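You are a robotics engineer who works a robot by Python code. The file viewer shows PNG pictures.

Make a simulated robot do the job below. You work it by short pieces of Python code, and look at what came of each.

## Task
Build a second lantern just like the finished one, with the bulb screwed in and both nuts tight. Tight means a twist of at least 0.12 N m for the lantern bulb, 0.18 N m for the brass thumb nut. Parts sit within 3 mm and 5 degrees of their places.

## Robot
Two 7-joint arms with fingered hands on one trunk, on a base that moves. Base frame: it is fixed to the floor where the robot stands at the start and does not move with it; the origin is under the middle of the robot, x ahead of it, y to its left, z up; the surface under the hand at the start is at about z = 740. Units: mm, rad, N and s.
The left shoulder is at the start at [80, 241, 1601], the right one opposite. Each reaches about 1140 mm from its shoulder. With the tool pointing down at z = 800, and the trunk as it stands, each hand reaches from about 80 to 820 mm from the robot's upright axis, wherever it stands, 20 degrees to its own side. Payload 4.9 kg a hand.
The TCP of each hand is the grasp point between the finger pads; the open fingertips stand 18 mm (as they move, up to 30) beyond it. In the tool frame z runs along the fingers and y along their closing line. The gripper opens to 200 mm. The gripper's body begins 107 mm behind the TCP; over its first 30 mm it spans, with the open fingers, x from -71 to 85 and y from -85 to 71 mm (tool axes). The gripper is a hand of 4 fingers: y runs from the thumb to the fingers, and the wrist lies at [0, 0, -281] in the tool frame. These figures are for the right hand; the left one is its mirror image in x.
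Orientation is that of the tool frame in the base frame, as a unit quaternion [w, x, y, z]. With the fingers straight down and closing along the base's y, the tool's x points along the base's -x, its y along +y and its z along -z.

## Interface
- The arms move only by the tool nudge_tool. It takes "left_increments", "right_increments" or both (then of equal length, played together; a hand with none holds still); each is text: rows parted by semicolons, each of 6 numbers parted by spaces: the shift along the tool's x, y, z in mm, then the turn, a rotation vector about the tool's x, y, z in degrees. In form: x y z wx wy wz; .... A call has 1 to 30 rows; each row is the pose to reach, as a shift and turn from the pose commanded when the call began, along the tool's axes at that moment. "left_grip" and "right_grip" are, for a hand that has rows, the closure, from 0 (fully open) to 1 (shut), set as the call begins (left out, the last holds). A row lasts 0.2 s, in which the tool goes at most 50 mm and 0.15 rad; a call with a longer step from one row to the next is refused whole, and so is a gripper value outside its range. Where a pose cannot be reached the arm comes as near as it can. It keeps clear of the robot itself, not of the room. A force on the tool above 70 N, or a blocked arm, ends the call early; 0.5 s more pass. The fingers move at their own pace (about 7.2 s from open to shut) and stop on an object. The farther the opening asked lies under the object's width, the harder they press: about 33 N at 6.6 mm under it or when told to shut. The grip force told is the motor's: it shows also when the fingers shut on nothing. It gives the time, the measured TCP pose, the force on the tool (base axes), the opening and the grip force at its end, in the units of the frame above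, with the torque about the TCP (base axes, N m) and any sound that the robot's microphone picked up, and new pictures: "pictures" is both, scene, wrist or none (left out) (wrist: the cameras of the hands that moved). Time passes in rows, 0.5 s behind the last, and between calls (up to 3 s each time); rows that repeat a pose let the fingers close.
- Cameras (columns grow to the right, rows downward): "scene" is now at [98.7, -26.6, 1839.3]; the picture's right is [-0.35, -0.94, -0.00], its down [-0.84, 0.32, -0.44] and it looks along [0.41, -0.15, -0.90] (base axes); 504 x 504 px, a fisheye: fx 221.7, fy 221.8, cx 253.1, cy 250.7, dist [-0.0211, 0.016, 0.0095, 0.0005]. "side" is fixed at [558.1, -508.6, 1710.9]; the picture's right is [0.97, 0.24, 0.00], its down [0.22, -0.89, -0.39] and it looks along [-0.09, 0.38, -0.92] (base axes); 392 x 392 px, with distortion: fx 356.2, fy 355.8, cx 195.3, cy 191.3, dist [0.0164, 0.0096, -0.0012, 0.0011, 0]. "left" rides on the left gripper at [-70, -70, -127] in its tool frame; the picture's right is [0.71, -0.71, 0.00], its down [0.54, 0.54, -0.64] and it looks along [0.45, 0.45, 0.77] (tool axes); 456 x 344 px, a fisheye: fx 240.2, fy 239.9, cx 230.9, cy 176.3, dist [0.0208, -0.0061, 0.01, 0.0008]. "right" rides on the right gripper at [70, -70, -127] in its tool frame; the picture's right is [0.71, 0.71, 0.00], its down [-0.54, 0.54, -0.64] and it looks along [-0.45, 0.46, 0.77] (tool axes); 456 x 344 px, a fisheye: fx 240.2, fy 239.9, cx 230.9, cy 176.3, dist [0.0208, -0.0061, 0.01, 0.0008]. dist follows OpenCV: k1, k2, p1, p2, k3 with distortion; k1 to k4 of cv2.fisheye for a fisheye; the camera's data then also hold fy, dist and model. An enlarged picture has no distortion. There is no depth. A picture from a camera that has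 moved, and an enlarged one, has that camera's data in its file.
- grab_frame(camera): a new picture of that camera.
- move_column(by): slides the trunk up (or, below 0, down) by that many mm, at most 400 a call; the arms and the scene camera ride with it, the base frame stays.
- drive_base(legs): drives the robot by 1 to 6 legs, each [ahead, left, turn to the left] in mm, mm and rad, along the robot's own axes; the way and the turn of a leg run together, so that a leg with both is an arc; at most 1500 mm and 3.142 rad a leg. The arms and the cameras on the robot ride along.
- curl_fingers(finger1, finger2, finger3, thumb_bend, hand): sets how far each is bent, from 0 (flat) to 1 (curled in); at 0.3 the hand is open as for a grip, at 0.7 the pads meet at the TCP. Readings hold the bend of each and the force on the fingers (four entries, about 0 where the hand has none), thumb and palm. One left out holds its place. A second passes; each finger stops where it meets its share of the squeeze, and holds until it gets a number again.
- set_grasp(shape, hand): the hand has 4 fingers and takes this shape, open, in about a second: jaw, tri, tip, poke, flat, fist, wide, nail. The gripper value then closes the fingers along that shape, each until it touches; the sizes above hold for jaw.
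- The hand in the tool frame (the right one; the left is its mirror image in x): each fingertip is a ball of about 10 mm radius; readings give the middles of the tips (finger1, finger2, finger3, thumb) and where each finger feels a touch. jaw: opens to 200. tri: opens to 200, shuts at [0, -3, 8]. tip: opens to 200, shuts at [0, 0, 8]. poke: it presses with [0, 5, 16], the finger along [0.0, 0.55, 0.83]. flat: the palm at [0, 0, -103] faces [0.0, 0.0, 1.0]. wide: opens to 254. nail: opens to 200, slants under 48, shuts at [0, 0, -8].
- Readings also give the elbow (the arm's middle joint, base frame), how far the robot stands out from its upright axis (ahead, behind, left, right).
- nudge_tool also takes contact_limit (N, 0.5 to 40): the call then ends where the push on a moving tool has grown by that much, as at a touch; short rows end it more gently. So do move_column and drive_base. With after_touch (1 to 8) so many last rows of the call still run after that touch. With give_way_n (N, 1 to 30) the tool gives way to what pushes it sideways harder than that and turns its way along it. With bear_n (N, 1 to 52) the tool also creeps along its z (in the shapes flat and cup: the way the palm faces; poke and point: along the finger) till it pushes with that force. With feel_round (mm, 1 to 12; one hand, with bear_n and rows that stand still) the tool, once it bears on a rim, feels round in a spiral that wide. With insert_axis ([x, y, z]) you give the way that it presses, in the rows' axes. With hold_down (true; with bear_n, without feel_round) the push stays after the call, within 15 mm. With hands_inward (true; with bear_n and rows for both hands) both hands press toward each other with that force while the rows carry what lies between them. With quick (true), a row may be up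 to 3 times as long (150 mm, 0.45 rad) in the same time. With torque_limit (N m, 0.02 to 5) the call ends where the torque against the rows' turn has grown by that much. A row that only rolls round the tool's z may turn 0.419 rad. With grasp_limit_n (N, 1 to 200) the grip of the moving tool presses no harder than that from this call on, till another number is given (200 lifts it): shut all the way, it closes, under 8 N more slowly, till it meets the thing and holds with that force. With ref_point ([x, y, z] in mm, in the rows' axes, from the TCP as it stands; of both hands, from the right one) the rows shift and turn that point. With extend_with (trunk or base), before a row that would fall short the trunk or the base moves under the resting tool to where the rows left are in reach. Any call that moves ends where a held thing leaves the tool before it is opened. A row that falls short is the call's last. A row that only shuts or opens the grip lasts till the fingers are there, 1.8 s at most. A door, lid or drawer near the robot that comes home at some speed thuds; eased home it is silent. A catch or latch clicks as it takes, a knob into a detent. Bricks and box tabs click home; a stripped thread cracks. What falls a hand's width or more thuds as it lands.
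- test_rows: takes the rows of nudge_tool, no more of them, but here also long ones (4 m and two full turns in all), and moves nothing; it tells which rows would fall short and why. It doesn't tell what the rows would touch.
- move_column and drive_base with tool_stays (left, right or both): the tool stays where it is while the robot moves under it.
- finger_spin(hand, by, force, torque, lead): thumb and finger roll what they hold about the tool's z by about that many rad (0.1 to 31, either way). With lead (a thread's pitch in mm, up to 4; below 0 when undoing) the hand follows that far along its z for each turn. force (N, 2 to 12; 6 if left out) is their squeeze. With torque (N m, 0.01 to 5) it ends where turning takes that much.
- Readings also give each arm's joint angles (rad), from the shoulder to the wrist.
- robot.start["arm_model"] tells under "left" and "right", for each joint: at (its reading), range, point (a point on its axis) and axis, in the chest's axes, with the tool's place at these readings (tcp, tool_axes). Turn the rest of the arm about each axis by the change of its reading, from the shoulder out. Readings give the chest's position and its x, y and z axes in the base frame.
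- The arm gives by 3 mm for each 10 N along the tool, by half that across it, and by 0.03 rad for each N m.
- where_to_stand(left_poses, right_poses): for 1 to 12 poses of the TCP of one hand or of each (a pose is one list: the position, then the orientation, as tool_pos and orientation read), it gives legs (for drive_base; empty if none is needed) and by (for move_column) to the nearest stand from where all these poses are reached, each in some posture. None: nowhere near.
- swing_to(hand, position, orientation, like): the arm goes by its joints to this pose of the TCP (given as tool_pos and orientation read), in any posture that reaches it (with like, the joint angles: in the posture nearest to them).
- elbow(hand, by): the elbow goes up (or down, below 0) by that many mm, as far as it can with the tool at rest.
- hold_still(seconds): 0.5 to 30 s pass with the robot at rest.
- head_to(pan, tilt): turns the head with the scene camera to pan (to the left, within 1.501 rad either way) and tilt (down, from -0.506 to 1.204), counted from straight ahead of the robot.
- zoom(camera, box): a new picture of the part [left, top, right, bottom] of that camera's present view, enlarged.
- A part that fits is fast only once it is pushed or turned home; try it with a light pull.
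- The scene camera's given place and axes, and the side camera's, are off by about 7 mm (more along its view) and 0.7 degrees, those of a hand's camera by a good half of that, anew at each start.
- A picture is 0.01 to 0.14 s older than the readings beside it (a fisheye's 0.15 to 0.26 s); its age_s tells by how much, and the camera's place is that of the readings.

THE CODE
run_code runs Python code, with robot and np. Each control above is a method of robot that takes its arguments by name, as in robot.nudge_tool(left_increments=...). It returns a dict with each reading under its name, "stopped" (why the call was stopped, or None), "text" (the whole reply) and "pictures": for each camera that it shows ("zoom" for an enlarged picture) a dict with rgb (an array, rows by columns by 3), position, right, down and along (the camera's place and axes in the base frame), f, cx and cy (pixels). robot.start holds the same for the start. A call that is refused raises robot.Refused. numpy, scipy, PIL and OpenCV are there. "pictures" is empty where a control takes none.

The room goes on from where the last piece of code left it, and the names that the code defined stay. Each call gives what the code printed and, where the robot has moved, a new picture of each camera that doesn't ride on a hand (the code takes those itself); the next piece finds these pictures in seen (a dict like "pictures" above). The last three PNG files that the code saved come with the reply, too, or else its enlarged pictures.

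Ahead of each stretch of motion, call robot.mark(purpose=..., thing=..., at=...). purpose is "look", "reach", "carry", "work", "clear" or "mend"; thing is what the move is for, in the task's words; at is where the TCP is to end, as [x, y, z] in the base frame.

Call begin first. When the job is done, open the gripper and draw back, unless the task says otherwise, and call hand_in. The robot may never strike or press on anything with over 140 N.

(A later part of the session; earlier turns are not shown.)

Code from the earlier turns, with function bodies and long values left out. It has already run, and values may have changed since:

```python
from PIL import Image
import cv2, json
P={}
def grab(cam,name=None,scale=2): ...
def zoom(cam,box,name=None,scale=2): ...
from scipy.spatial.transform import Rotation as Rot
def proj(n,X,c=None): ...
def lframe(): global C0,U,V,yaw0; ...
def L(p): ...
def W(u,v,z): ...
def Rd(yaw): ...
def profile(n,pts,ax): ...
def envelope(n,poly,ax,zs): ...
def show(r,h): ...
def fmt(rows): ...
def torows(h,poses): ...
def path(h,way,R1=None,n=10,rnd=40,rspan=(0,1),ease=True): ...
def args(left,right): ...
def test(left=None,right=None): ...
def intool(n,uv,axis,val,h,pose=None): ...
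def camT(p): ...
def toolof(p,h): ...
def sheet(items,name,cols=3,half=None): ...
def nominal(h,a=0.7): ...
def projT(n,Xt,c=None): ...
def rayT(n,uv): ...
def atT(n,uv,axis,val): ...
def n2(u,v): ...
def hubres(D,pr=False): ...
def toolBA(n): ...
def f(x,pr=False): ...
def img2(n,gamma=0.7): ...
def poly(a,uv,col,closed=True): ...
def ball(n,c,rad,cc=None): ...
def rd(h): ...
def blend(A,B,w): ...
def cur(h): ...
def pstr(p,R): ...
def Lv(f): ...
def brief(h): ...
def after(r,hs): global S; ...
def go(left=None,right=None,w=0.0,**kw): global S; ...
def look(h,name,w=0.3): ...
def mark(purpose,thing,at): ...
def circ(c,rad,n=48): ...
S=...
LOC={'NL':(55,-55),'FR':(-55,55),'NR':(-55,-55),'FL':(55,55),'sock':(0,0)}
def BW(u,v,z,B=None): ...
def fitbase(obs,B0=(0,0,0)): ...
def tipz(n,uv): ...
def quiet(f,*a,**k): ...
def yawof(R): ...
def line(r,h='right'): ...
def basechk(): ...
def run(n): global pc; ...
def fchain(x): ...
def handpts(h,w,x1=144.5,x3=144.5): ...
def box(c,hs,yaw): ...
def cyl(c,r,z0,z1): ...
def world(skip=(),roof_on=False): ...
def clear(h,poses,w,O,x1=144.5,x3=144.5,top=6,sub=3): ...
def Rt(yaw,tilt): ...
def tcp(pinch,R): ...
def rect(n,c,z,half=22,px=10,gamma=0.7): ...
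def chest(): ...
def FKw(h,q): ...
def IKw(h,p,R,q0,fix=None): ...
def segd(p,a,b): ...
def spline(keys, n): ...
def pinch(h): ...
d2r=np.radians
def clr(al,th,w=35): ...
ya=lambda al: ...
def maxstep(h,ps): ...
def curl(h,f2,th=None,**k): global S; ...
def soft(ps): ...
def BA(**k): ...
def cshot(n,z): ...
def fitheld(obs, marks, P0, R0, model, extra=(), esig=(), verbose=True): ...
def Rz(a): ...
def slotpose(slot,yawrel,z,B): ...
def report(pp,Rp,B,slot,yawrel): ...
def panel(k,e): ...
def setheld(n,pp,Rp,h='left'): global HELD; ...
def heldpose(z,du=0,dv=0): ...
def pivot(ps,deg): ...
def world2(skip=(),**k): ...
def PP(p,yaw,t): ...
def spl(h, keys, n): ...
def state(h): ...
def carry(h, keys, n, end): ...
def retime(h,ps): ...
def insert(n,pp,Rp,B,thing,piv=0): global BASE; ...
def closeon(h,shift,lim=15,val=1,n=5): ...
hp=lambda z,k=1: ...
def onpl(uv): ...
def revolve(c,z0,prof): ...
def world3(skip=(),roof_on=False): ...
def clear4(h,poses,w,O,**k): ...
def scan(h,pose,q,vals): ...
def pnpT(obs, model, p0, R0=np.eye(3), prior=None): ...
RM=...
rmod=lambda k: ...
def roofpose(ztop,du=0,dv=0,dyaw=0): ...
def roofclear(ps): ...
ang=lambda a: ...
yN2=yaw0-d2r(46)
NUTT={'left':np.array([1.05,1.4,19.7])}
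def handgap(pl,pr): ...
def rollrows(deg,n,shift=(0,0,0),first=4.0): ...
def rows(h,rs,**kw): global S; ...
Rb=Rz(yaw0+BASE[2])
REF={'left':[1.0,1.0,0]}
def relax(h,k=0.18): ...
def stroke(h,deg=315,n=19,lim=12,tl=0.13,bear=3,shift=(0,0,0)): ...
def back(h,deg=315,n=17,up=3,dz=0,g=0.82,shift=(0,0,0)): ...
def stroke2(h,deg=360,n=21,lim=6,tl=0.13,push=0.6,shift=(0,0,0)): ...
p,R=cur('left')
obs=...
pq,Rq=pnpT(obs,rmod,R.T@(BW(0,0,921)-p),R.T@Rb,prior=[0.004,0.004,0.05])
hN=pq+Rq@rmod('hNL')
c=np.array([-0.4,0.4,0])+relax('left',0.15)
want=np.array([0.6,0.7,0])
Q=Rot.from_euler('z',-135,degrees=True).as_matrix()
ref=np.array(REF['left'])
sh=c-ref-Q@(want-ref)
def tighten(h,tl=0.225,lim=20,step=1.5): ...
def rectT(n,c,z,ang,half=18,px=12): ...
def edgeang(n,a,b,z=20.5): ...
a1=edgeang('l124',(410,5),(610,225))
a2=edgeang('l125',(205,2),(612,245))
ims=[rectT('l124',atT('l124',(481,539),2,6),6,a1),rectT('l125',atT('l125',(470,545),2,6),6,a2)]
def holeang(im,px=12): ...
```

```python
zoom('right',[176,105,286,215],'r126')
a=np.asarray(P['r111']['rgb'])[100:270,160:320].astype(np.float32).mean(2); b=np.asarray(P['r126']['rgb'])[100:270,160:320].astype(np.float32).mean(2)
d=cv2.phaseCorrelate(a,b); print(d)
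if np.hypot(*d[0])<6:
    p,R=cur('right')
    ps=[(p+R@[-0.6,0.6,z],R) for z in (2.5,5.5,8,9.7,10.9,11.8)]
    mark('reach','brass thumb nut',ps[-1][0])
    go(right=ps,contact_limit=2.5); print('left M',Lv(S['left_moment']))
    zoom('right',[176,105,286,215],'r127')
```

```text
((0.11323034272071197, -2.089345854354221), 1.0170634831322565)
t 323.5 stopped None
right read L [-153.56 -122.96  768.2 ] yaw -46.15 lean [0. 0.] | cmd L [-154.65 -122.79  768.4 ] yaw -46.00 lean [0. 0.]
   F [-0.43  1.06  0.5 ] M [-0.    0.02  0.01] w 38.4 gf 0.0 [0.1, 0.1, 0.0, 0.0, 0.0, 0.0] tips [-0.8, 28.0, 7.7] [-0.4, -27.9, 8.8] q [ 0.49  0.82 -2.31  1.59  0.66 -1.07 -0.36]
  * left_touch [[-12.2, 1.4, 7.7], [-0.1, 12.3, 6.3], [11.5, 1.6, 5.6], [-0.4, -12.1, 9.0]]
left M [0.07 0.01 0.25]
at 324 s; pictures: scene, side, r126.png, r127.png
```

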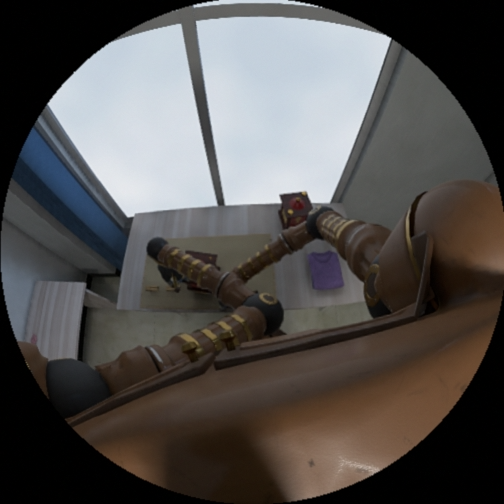

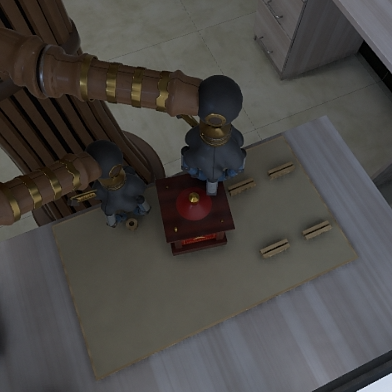

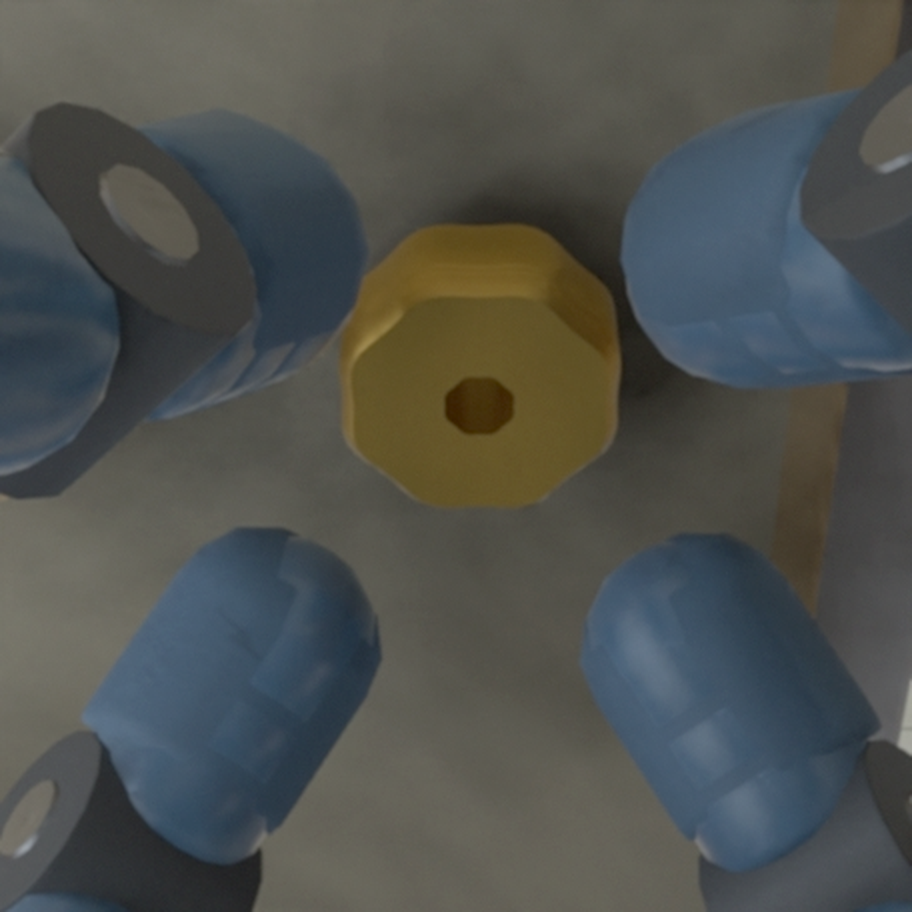

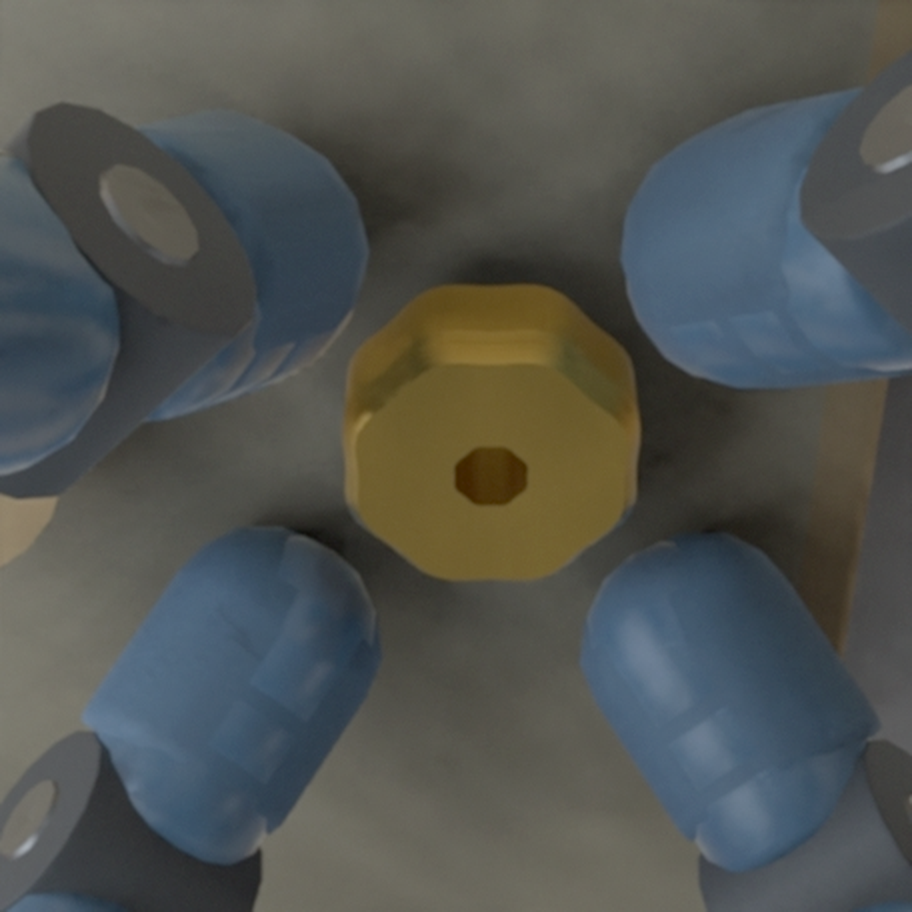

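```python
p0=pinch('left'); y0=yaw0-d2r(206.65)
pl=[cur('left')]*3+retime('left',spl('left',[(0.25,p0+[0,0,28],y0,0),(0.6,W(120,-95,985),y0-d2r(28),0),(1,W(200,-170,990),y0-d2r(62),0)],12))
O=world3(('nut1','nut2','studNL'),True); O['nutNL']=cyl(BW(55,-55,0),13.5,921,935.5)
print(len(pl),clear4('left',pl,36,O))
p,R=cur('right'); pr=[(p+R@[0,0,0.6],R)]*len(pl)
t=robot.test_rows(**args(pl,pr))['text']; print(t)
if t.startswith('every row'):
    mark('clear','brass thumb nut',pl[-1][0])
    go(left=pl,right=pr,left_grip=0.82,right_grip=0.95,grasp_limit_n=12)
    print(S['right_fingertips'],L(S['left_elbow']))
    zoom('right',[176,105,286,215],'r128'); zoom('left',[150,130,310,290],'l128')
    zoom('side',[150,140,250,240],'d128')
```

```text
16 [('roof', (2.1, 'f12', 0.0)), ('nutNL', (2.8, 'f22', 0.0)), ('knob', (9.3, 'f22', 0.0)), ('inA', (13.1, 'f22', 2.0)), ('inB', (13.3, 'f12', 0.0)), ('postNL', (16.8, 'f12', 2.0))]
every row is in reach
left fingertips at the last pose, as now bent (base frame): [[535.0, 49.0, 991.0], [533.0, 23.0, 991.0], [559.0, 19.0, 991.0], [563.0, 46.0, 990.0]]
right fingertips at the last pose, as now bent (base frame): [[265.0, -212.0, 760.0], [299.0, -189.0, 760.0], [322.0, -220.0, 760.0], [290.0, -244.0, 760.0]]
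t 328.2 stopped None
left read L [ 199.52 -168.15  997.6 ] yaw 90.62 lean [-0.05  0.15] | cmd L [ 200.  -170.   998.2] yaw 91.35 lean [0. 0.]
   F [-0.52 -0.15 -0.6 ] M [ 0.01 -0.01 -0.04] w 36.8 gf 0.1 [0.0, 0.0, 0.0, 0.1, 0.0, 0.0] tips [0.5, 27.7, 8.3] [-0.3, -27.7, 7.4] q [-1.51  0.44  2.11  2.15 -0.39 -1.88 -2.64]
right read L [-153.78 -123.    767.7 ] yaw -46.15 lean [0. 0.] | cmd L [-154.65 -122.79  767.8 ] yaw -46.00 lean [0. 0.]
   F [-0.17 -0.76 -0.3 ] M [-0.   -0.03  0.01] w 27.0 gf 12.1 [9.0, 8.8, 8.7, 0.0, 9.4, 0.0] tips [-0.4, 20.0, 5.5] [-0.8, -20.5, 7.4] q [ 0.49  0.82 -2.31  1.59  0.66 -1.07 -0.36]
  * right_touch [[12.8, 0.2, 7.3], [1.3, 12.5, 7.8], [-13.0, 0.2, 7.5], [-0.3, -13.5, 5.6]]
[[21.1, 0.7, 7.4], [-0.4, 20.0, 5.5], [-19.5, -1.2, 7.3], [-0.8, -20.5, 7.4]] [-150.57 -376.44 1187.5 ]
at 328 s; pictures: scene, side, r128.png, l128.png, d128.png
```

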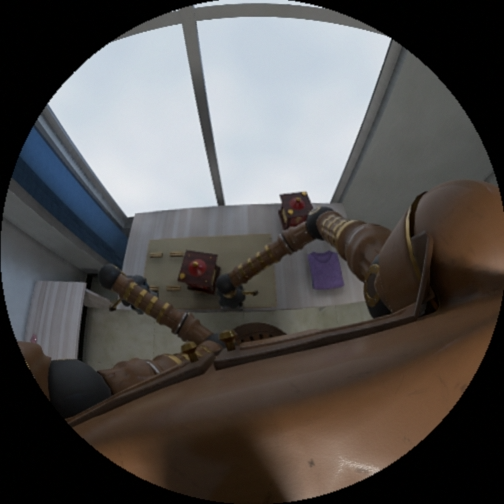

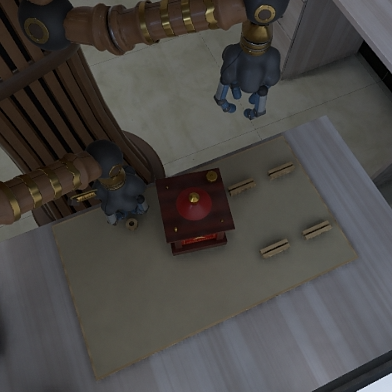

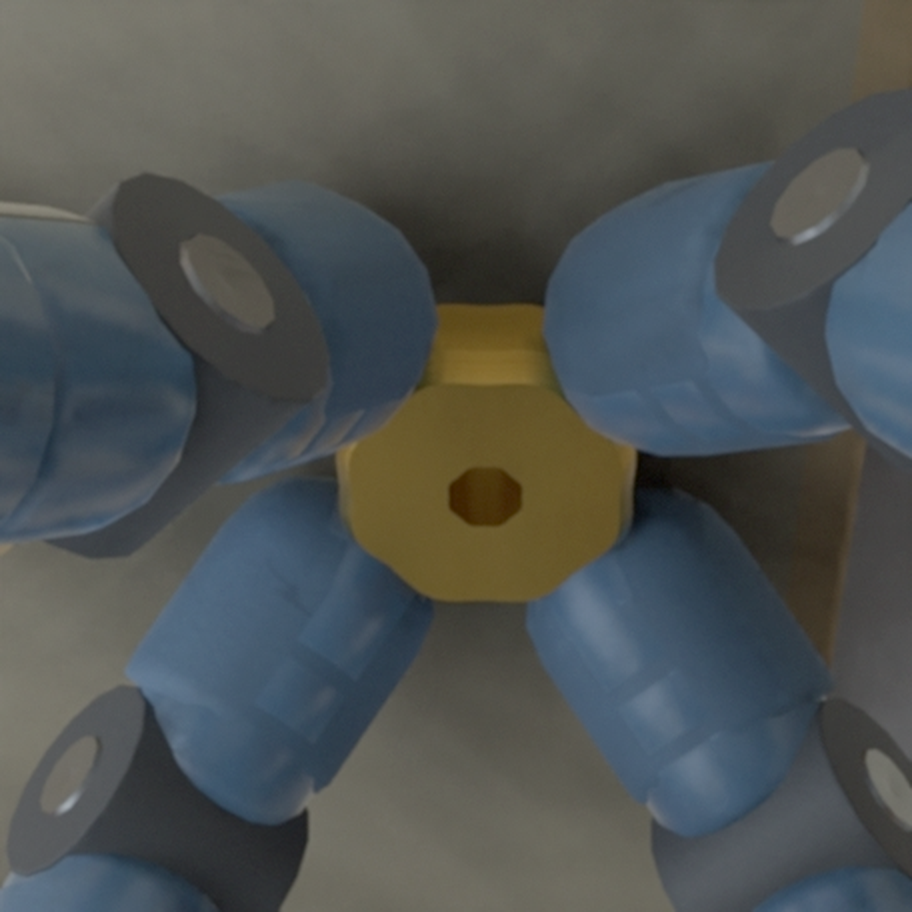

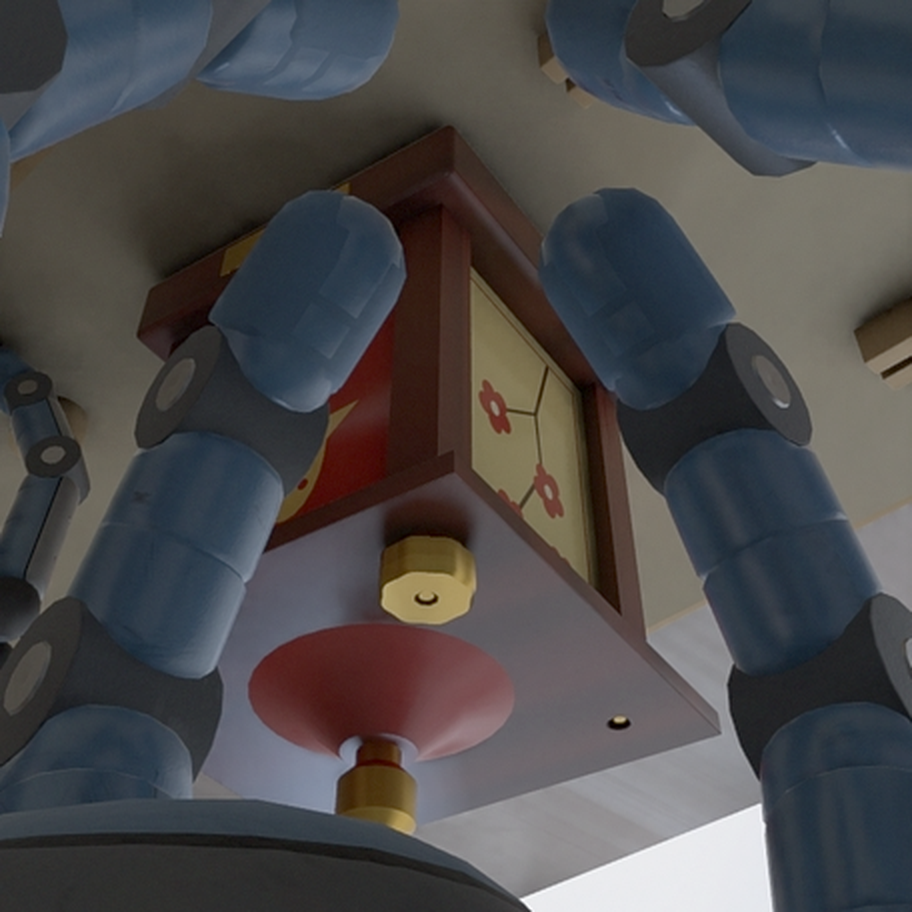

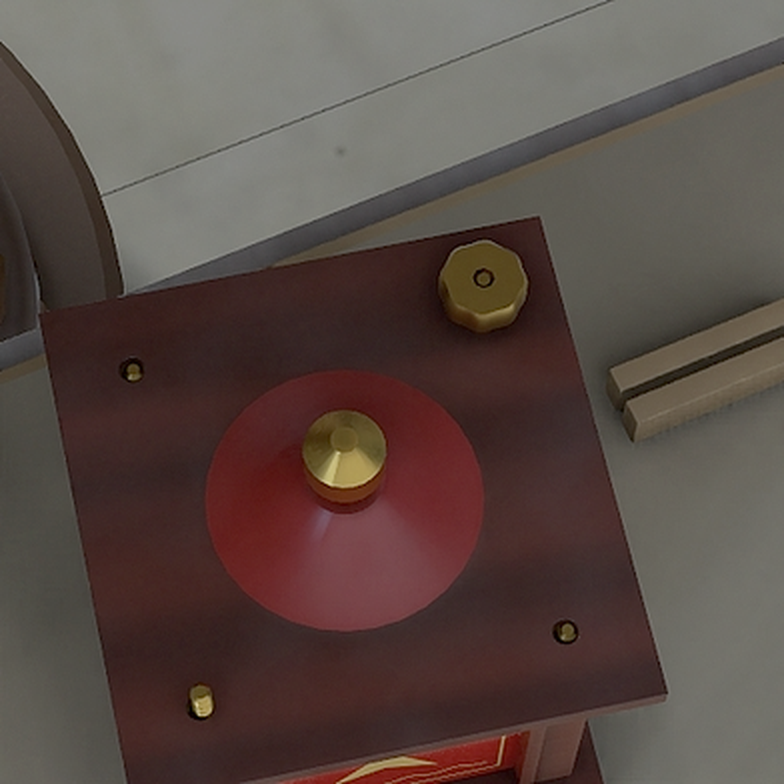

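```python
print([np.round(atT('r128',(485,496),2,z),2) for z in (4.5,5.3,6)])
NUTT['right']=np.r_[atT('r128',(485,496),2,5.3)[:2],19.8]
yS2=yaw0+d2r(78); RS=Rd(yS2); endR=(BW(-55,55,934.9+12)-RS@NUTT['right'],RS); pe=endR[0]+RS@[0,0,8.2]
p0=pinch('right')
keys=[(0.14,p0+[0,0,20],yN2,0),(0.48,W(-165,-100,925),yN2+d2r(52),0),(0.68,W(-128,-15,974),yN2+d2r(86),0),(0.9,pe+[0,0,13]-4*U-3*V,yS2-d2r(3),0),(1,pe,yS2,0)]
pr=soft(retime('right',spl('right',keys,22)))
O=world3(('nut1','nut2'),True)
print(len(pr),maxstep('right',pr),clear4('right',pr,22,O))
t=robot.test_rows(**args(None,pr))['text']; print(t)
if t.startswith('every row'):
    mark('carry','brass thumb nut',endR[0])
    go(right=pr); print(S['right_fingertips'],[(k,S[k]) for k in S if 'allow' in k])
    zoom('right',[176,95,286,205],'r129'); zoom('right',[100,50,360,300],'r130')
    zoom('side',[140,180,240,280],'d129')
```

```text
[array([-0.36,  1.5 ,  4.5 ]), array([-0.78,  1.94,  5.3 ]), array([-1.15,  2.32,  6.  ])]
24 (np.float64(27.96483978010298), np.float64(0.13419845741784886)) [('table', (6.3, 'f12', 0.0)), ('ring', (12.0, 'th2', 0.0)), ('studFR', (18.2, 'f22', 23.0)), ('roof', (22.2, 'f30', 7.0)), ('knob', (33.4, 'f32', 23.0)), ('postFR', (37.6, 'f22', 23.0))]
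every row is in reach
right fingertips at the last pose, as now bent (base frame): [[475.0, -312.0, 960.0], [448.0, -302.0, 961.0], [458.0, -275.0, 960.0], [484.0, -285.0, 960.0]]
t 333.7 stopped None
right read L [-63.65  41.08 967.5 ] yaw 77.89 lean [0. 0.] | cmd L [-64.4   42.86 966.7 ] yaw 78.00 lean [0. 0.]
   F [ 0.7  -0.09 -0.6 ] M [-0.03  0.    0.  ] w 27.6 gf 11.7 [9.4, 8.4, 9.0, 0.0, 9.3, 0.1] tips [1.5, 19.9, 7.0] [0.1, -19.8, 5.1] q [ 0.19  1.44 -2.28  1.67  1.32 -0.89 -2.57]
  * right_touch [[14.1, -1.3, 7.0], [0.5, 13.0, 5.8], [-12.3, 1.3, 7.2], [0.1, -12.6, 6.2]]
[[21.1, 0.7, 7.4], [1.5, 19.9, 7.0], [-18.7, 0.0, 7.2], [0.1, -19.8, 5.1]] [("right joints allow a turn about the tool's z of", [6.283, -0.349])]
at 334 s; pictures: scene, side, r129.png, r130.png, d129.png
```

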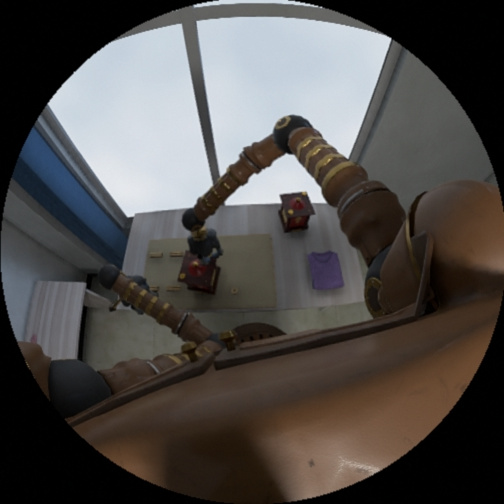

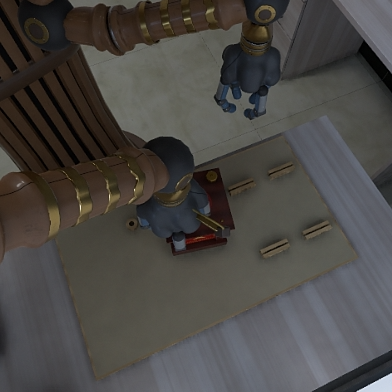

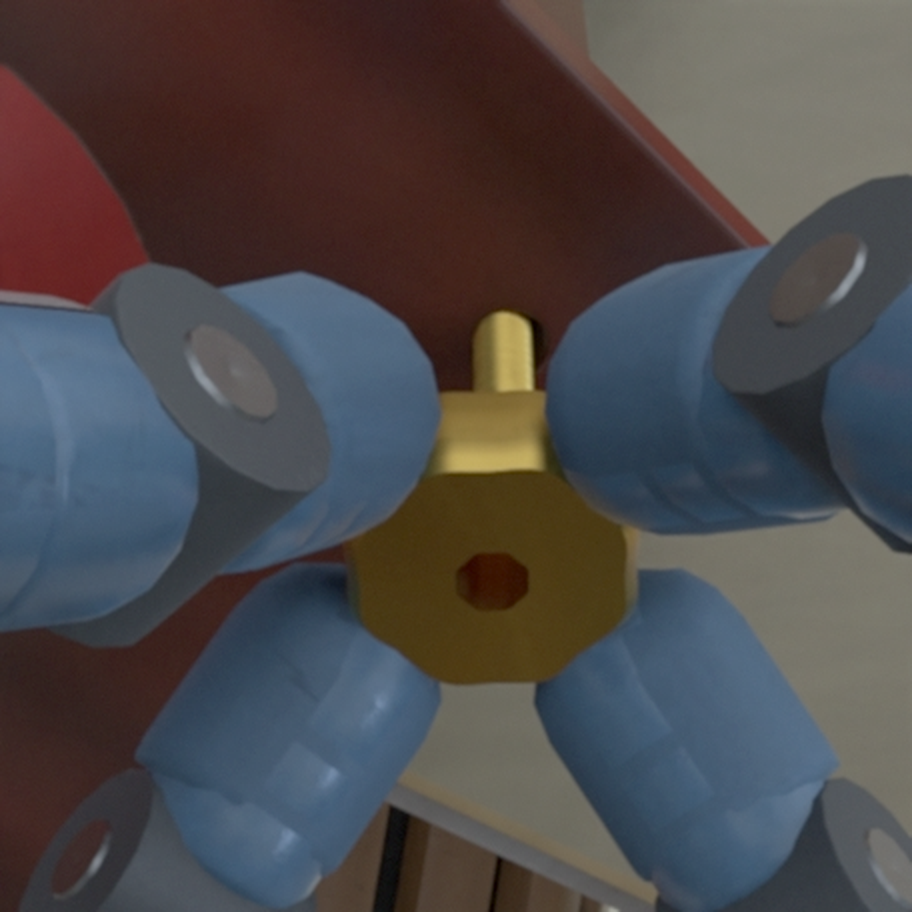

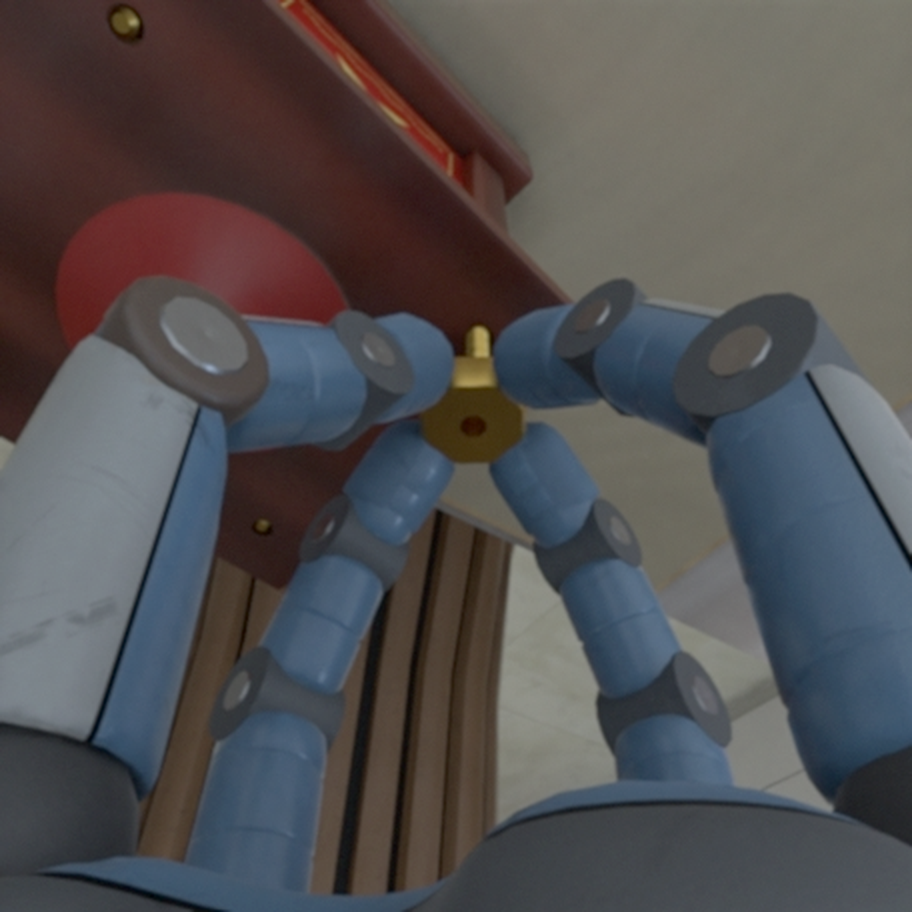

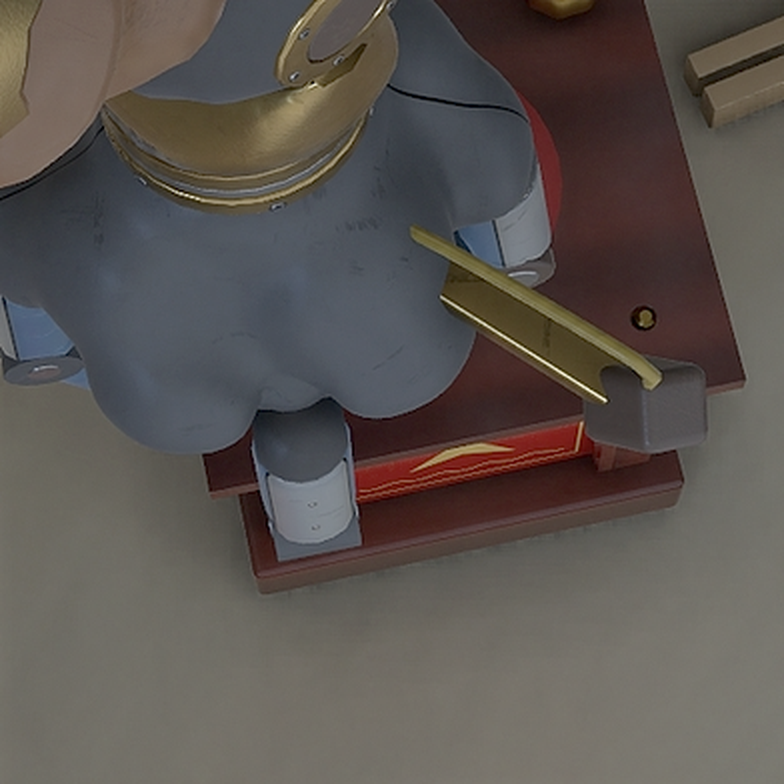

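```python
RM.update(pFL=(55,-55,-1.5),pNR=(-55,55,-1.5),bFR=(-55,-55,0))
p,R=cur('right')
obs=[('r130','pFL',(124,21)),('r130','pNR',(262,526)),('r129','bFR',(504,339))]
pq,Rq=pnpT(obs,rmod,R.T@(BW(0,0,921)-p),R.T@Rb,prior=[0.002,0.002,0.05]); sb=pq+Rq@rmod('bFR'); print('stud',sb)
print([np.round(atT('r129',(504,339),2,z),2) for z in (45,46,47)])
print('nut',[np.round(atT('r129',(492,581),2,z),2) for z in (4,4.5,5.3)])
print(np.linalg.norm(atT('r129',(356,581),2,5.3)-atT('r129',(628,581),2,5.3)))
```

```text
res [-0.6  0.2 -0.1 -1.3  0.3  0.3 -0.3 -0.5 -0.1] 
 p [-53.95 -51.84  45.12] rot deg [-0.03 -0.06 -0.29]
stud [ 1.79  2.4  45.15]
[array([ 1.85,  2.29, 45.  ]), array([ 1.46,  2.72, 46.  ]), array([ 1.07,  3.14, 47.  ])]
nut [array([0.33, 1.7 , 4.  ]), array([0.07, 1.97, 4.5 ]), array([-0.35,  2.42,  5.3 ])]
24.284396002178095
at 334 s; pictures: none, as the robot has not moved
```

```python
p,R=cur('right')
ps=[(p+R@[1.0,0.4,3],R)]+[(p+R@[1.5,0.55,d],R) for d in (6,8.5,10.5,12,13.2,14.6,16.2,17.8,19.3,20.6,21.7,22.7,23.6)]
mark('carry','brass thumb nut',ps[-2][0])
go(right=ps,contact_limit=3)
print(S['right_fingertips'])
zoom('right',[176,95,286,205],'r131')
zoom('side',[140,180,240,280],'d131')
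```

```text
t 335.9 stopped stopped in row 9 (right hand): the force on the tool changed by as much as was asked; the commanded pose now lies on the row's line, as far along as the tool got
right read L [-65.88  42.51 953.8 ] yaw 77.89 lean [0. 0.] | cmd L [-65.88  42.51 953.8 ] yaw 77.89 lean [0. 0.]
   F [-0.52  0.35 -0.1 ] M [-0.02  0.02  0.03] w 27.5 gf 12.5 [9.1, 8.7, 9.2, 0.0, 9.6, 0.1] tips [-0.2, 19.7, 6.7] [0.1, -19.8, 5.1] q [ 0.18  1.42 -2.29  1.64  1.31 -0.87 -2.58]
  * right_touch [[14.0, -0.3, 7.4], [0.7, 13.1, 7.0], [-12.1, -0.1, 7.2], [0.7, -13.5, 6.4]]
  * stopped in row 9 (right hand) the force on the tool changed by as much as was asked; the commanded pose now lies on the row's line, as far along as the tool got
[[21.1, 0.7, 7.4], [-0.2, 19.7, 6.7], [-20.6, 0.1, 7.4], [0.1, -19.8, 5.1]]
at 336 s; pictures: scene, side, r131.png, d131.png
```

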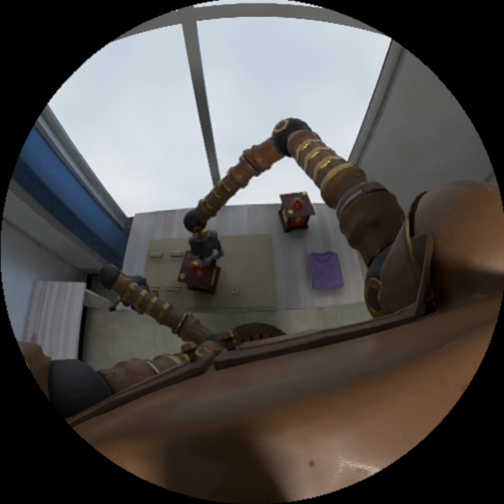

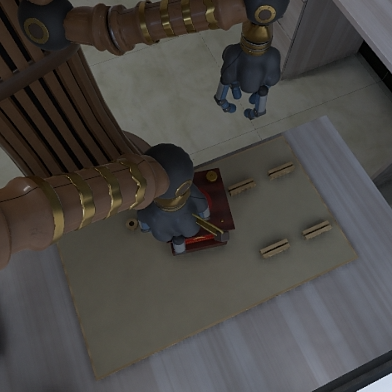

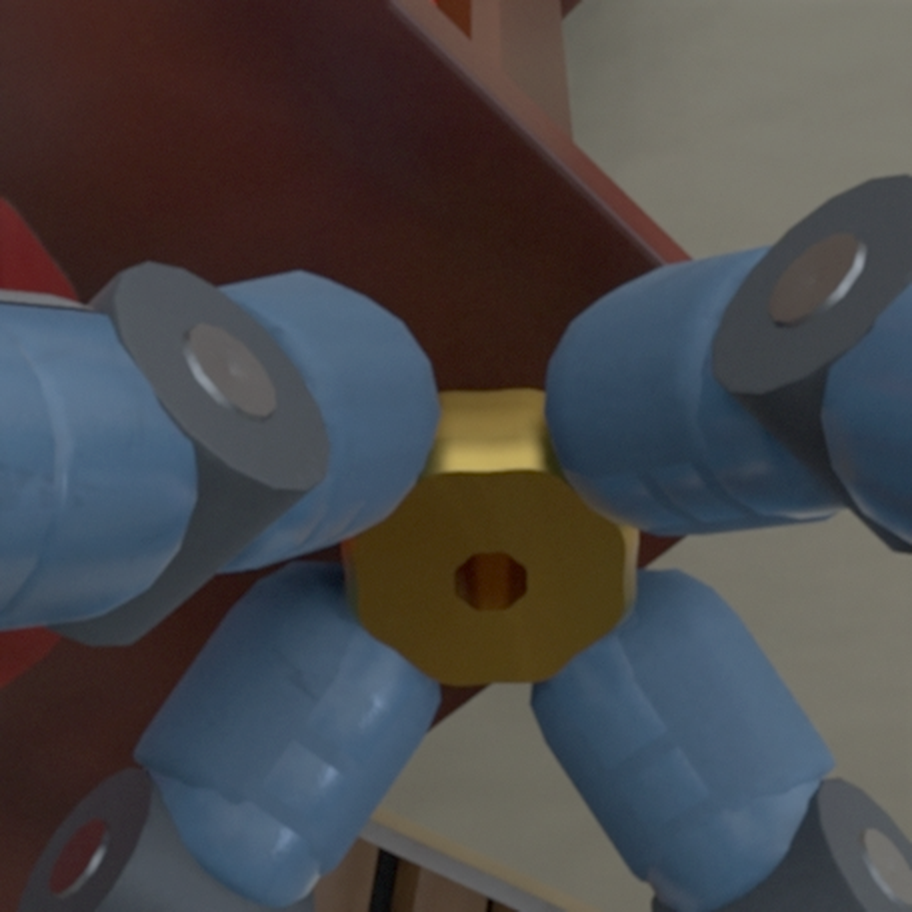

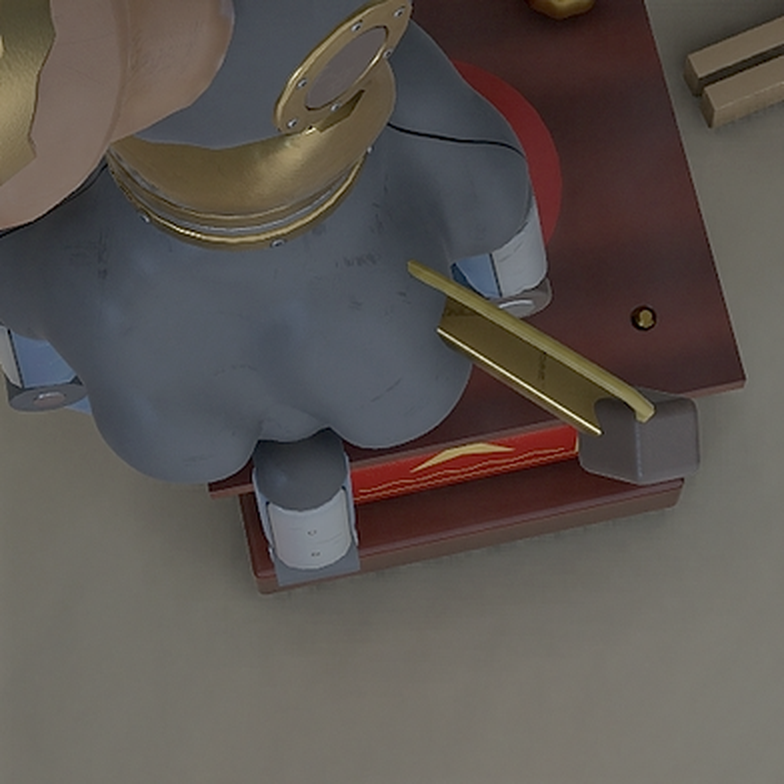

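```python
p,R=cur('right')
for nm,k in (('r132','FL'),('r133','NR')):
    grab('right','r134'); uv=proj('r134',BW(*LOC[k],919.5))/2; zoom('right',[uv[0]-45,uv[1]-45,uv[0]+45,uv[1]+45],nm)
zoom('right',[100,50,360,300],'r135')
```

```text
at 336 s; pictures: r134.png, r133.png, r135.png
```

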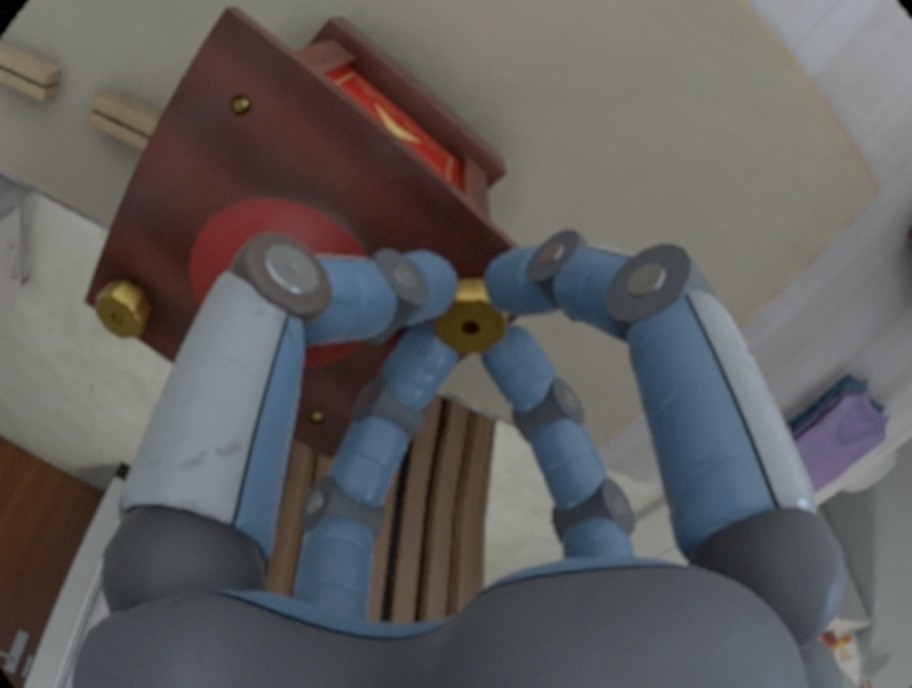

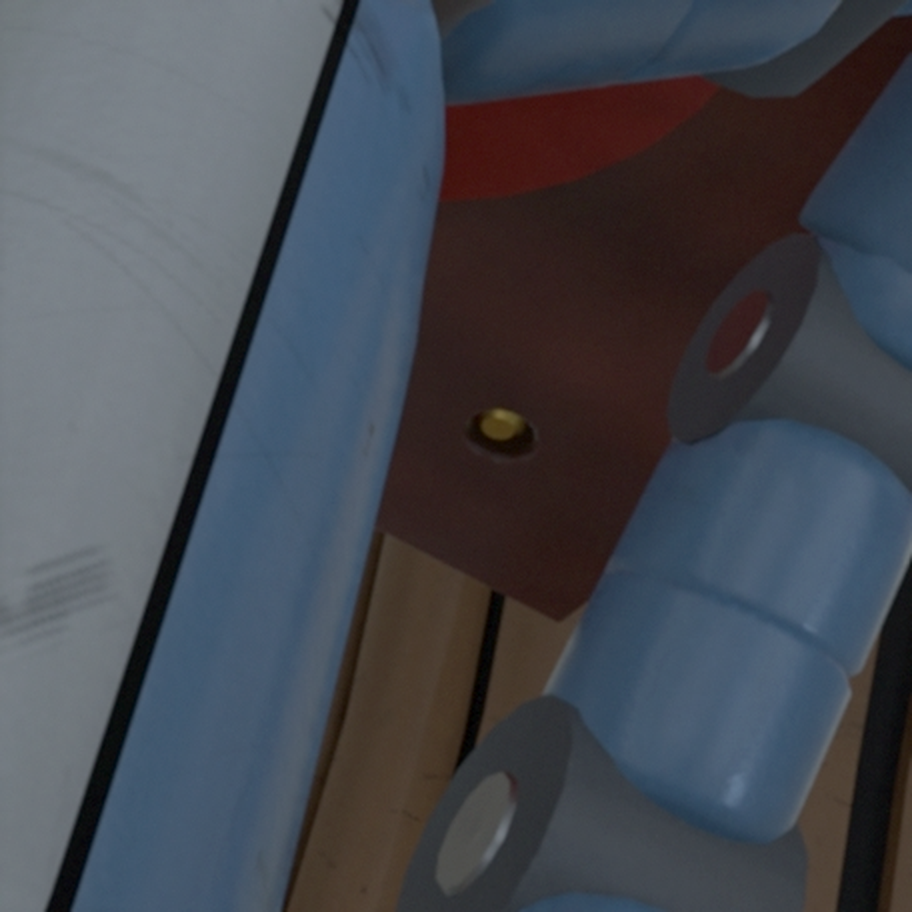

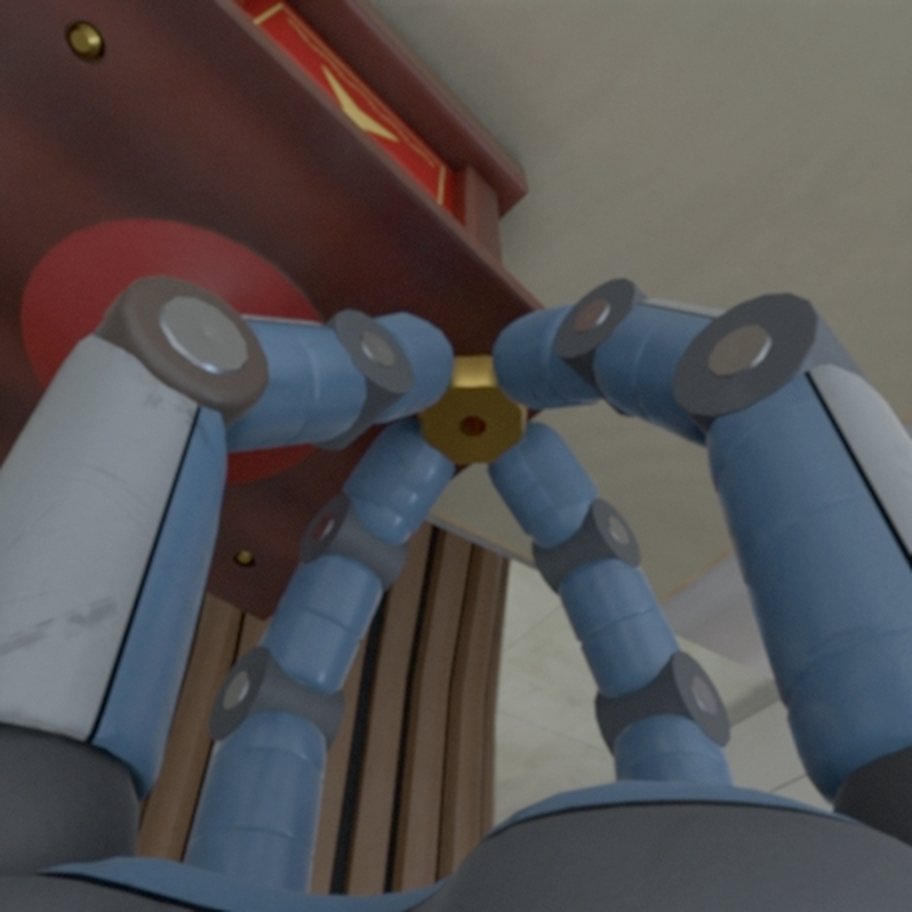

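```python
RM['nNL']=(55,55,14.3)
obs=[('r135','pFL',(85,40)),('r133','pNR',(499,427)),('r134','nNL',(117,318))]
pq,Rq=pnpT(obs,rmod,R.T@(BW(0,0,921)-p),R.T@Rb,prior=[0.002,0.002,0.05]); print('stud tip',pq+Rq@rmod('sFR'))
obs=[('r135','pFL',(85,40)),('r135','pNR',(244,558))]
pq,Rq=pnpT(obs,rmod,R.T@(BW(0,0,921)-p),R.T@Rb,prior=[0.002,0.002,0.05]); print('stud tip',pq+Rq@rmod('sFR'))
obs=[('r130','pFL',(124,21)),('r130','pNR',(262,526))]
pq,Rq=pnpT(obs,rmod,R.T@(BW(0,0,921)-p),R.T@Rb,prior=[0.002,0.002,0.05]); print('before: stud tip',pq+Rq@rmod('sFR'))
print('nut',[np.round(atT('r131',(491,581),2,z),2) for z in (3.5,4.5,5.3)])
```

```text
res [  5.2  20.2  12.8  -8.9 -52.   -6.7 -13.8  -1.9  -0.5] 
 p [-62.4  -51.21  37.76] rot deg [-1.58 -0.21 -1.36]
stud tip [-5.49  1.46 22.49]
res [-0.  0.  0. -0. -0. -0.  0.] 
 p [-56.71 -52.87  30.  ] rot deg [-0.   -0.    0.07]
stud tip [-1.2   1.62 16.  ]
res [ 0. -0. -0.  0.  0.  0. -0.] 
 p [-53.54 -51.68  44.21] rot deg [ 0.    0.   -0.07]
before: stud tip [ 2.1   2.67 30.21]
nut [array([0.53, 1.36, 3.5 ]), array([0.01, 1.91, 4.5 ]), array([-0.41,  2.35,  5.3 ])]
at 336 s; pictures: none, as the robot has not moved
```

```python
p,R=cur('right')
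ps=[(p+R@[-1.3,-0.5,d],R) for d in (0,0.5,1.6,3,4.5,6,7.2,8.3,9.3,10.2,11)]
mark('carry','brass thumb nut',ps[-3][0])
go(right=ps,contact_limit=3)
print(S['right_fingertips'])
zoom('right',[176,95,286,205],'r136')
zoom('right',[100,50,360,300],'r137')
```

```text
t 337.3 stopped stopped in row 4 (right hand): the force on the tool changed by as much as was asked; the commanded pose now lies on the row's line, as far along as the tool got
right read L [-65.02  42.54 953.9 ] yaw 77.89 lean [0. 0.] | cmd L [-65.02  42.54 953.9 ] yaw 77.89 lean [0. 0.]
   F [-0.12  0.16  0.  ] M [0.   0.   0.01] w 27.5 gf 11.9 [9.0, 8.6, 9.2, 0.1, 9.6, 0.1] tips [-0.2, 19.7, 6.7] [0.1, -19.8, 5.1] q [ 0.18  1.42 -2.29  1.64  1.31 -0.87 -2.58]
  * right_touch [[13.4, -1.4, 7.0], [1.3, 13.1, 7.3], [-13.0, -0.5, 7.2], [0.4, -13.2, 6.1]]
  * stopped in row 4 (right hand) the force on the tool changed by as much as was asked; the commanded pose now lies on the row's line, as far along as the tool got
[[21.1, 0.7, 7.4], [-0.2, 19.7, 6.7], [-20.6, 0.1, 7.4], [0.1, -19.8, 5.1]]
at 337 s; pictures: scene, side, r136.png, r137.png
```

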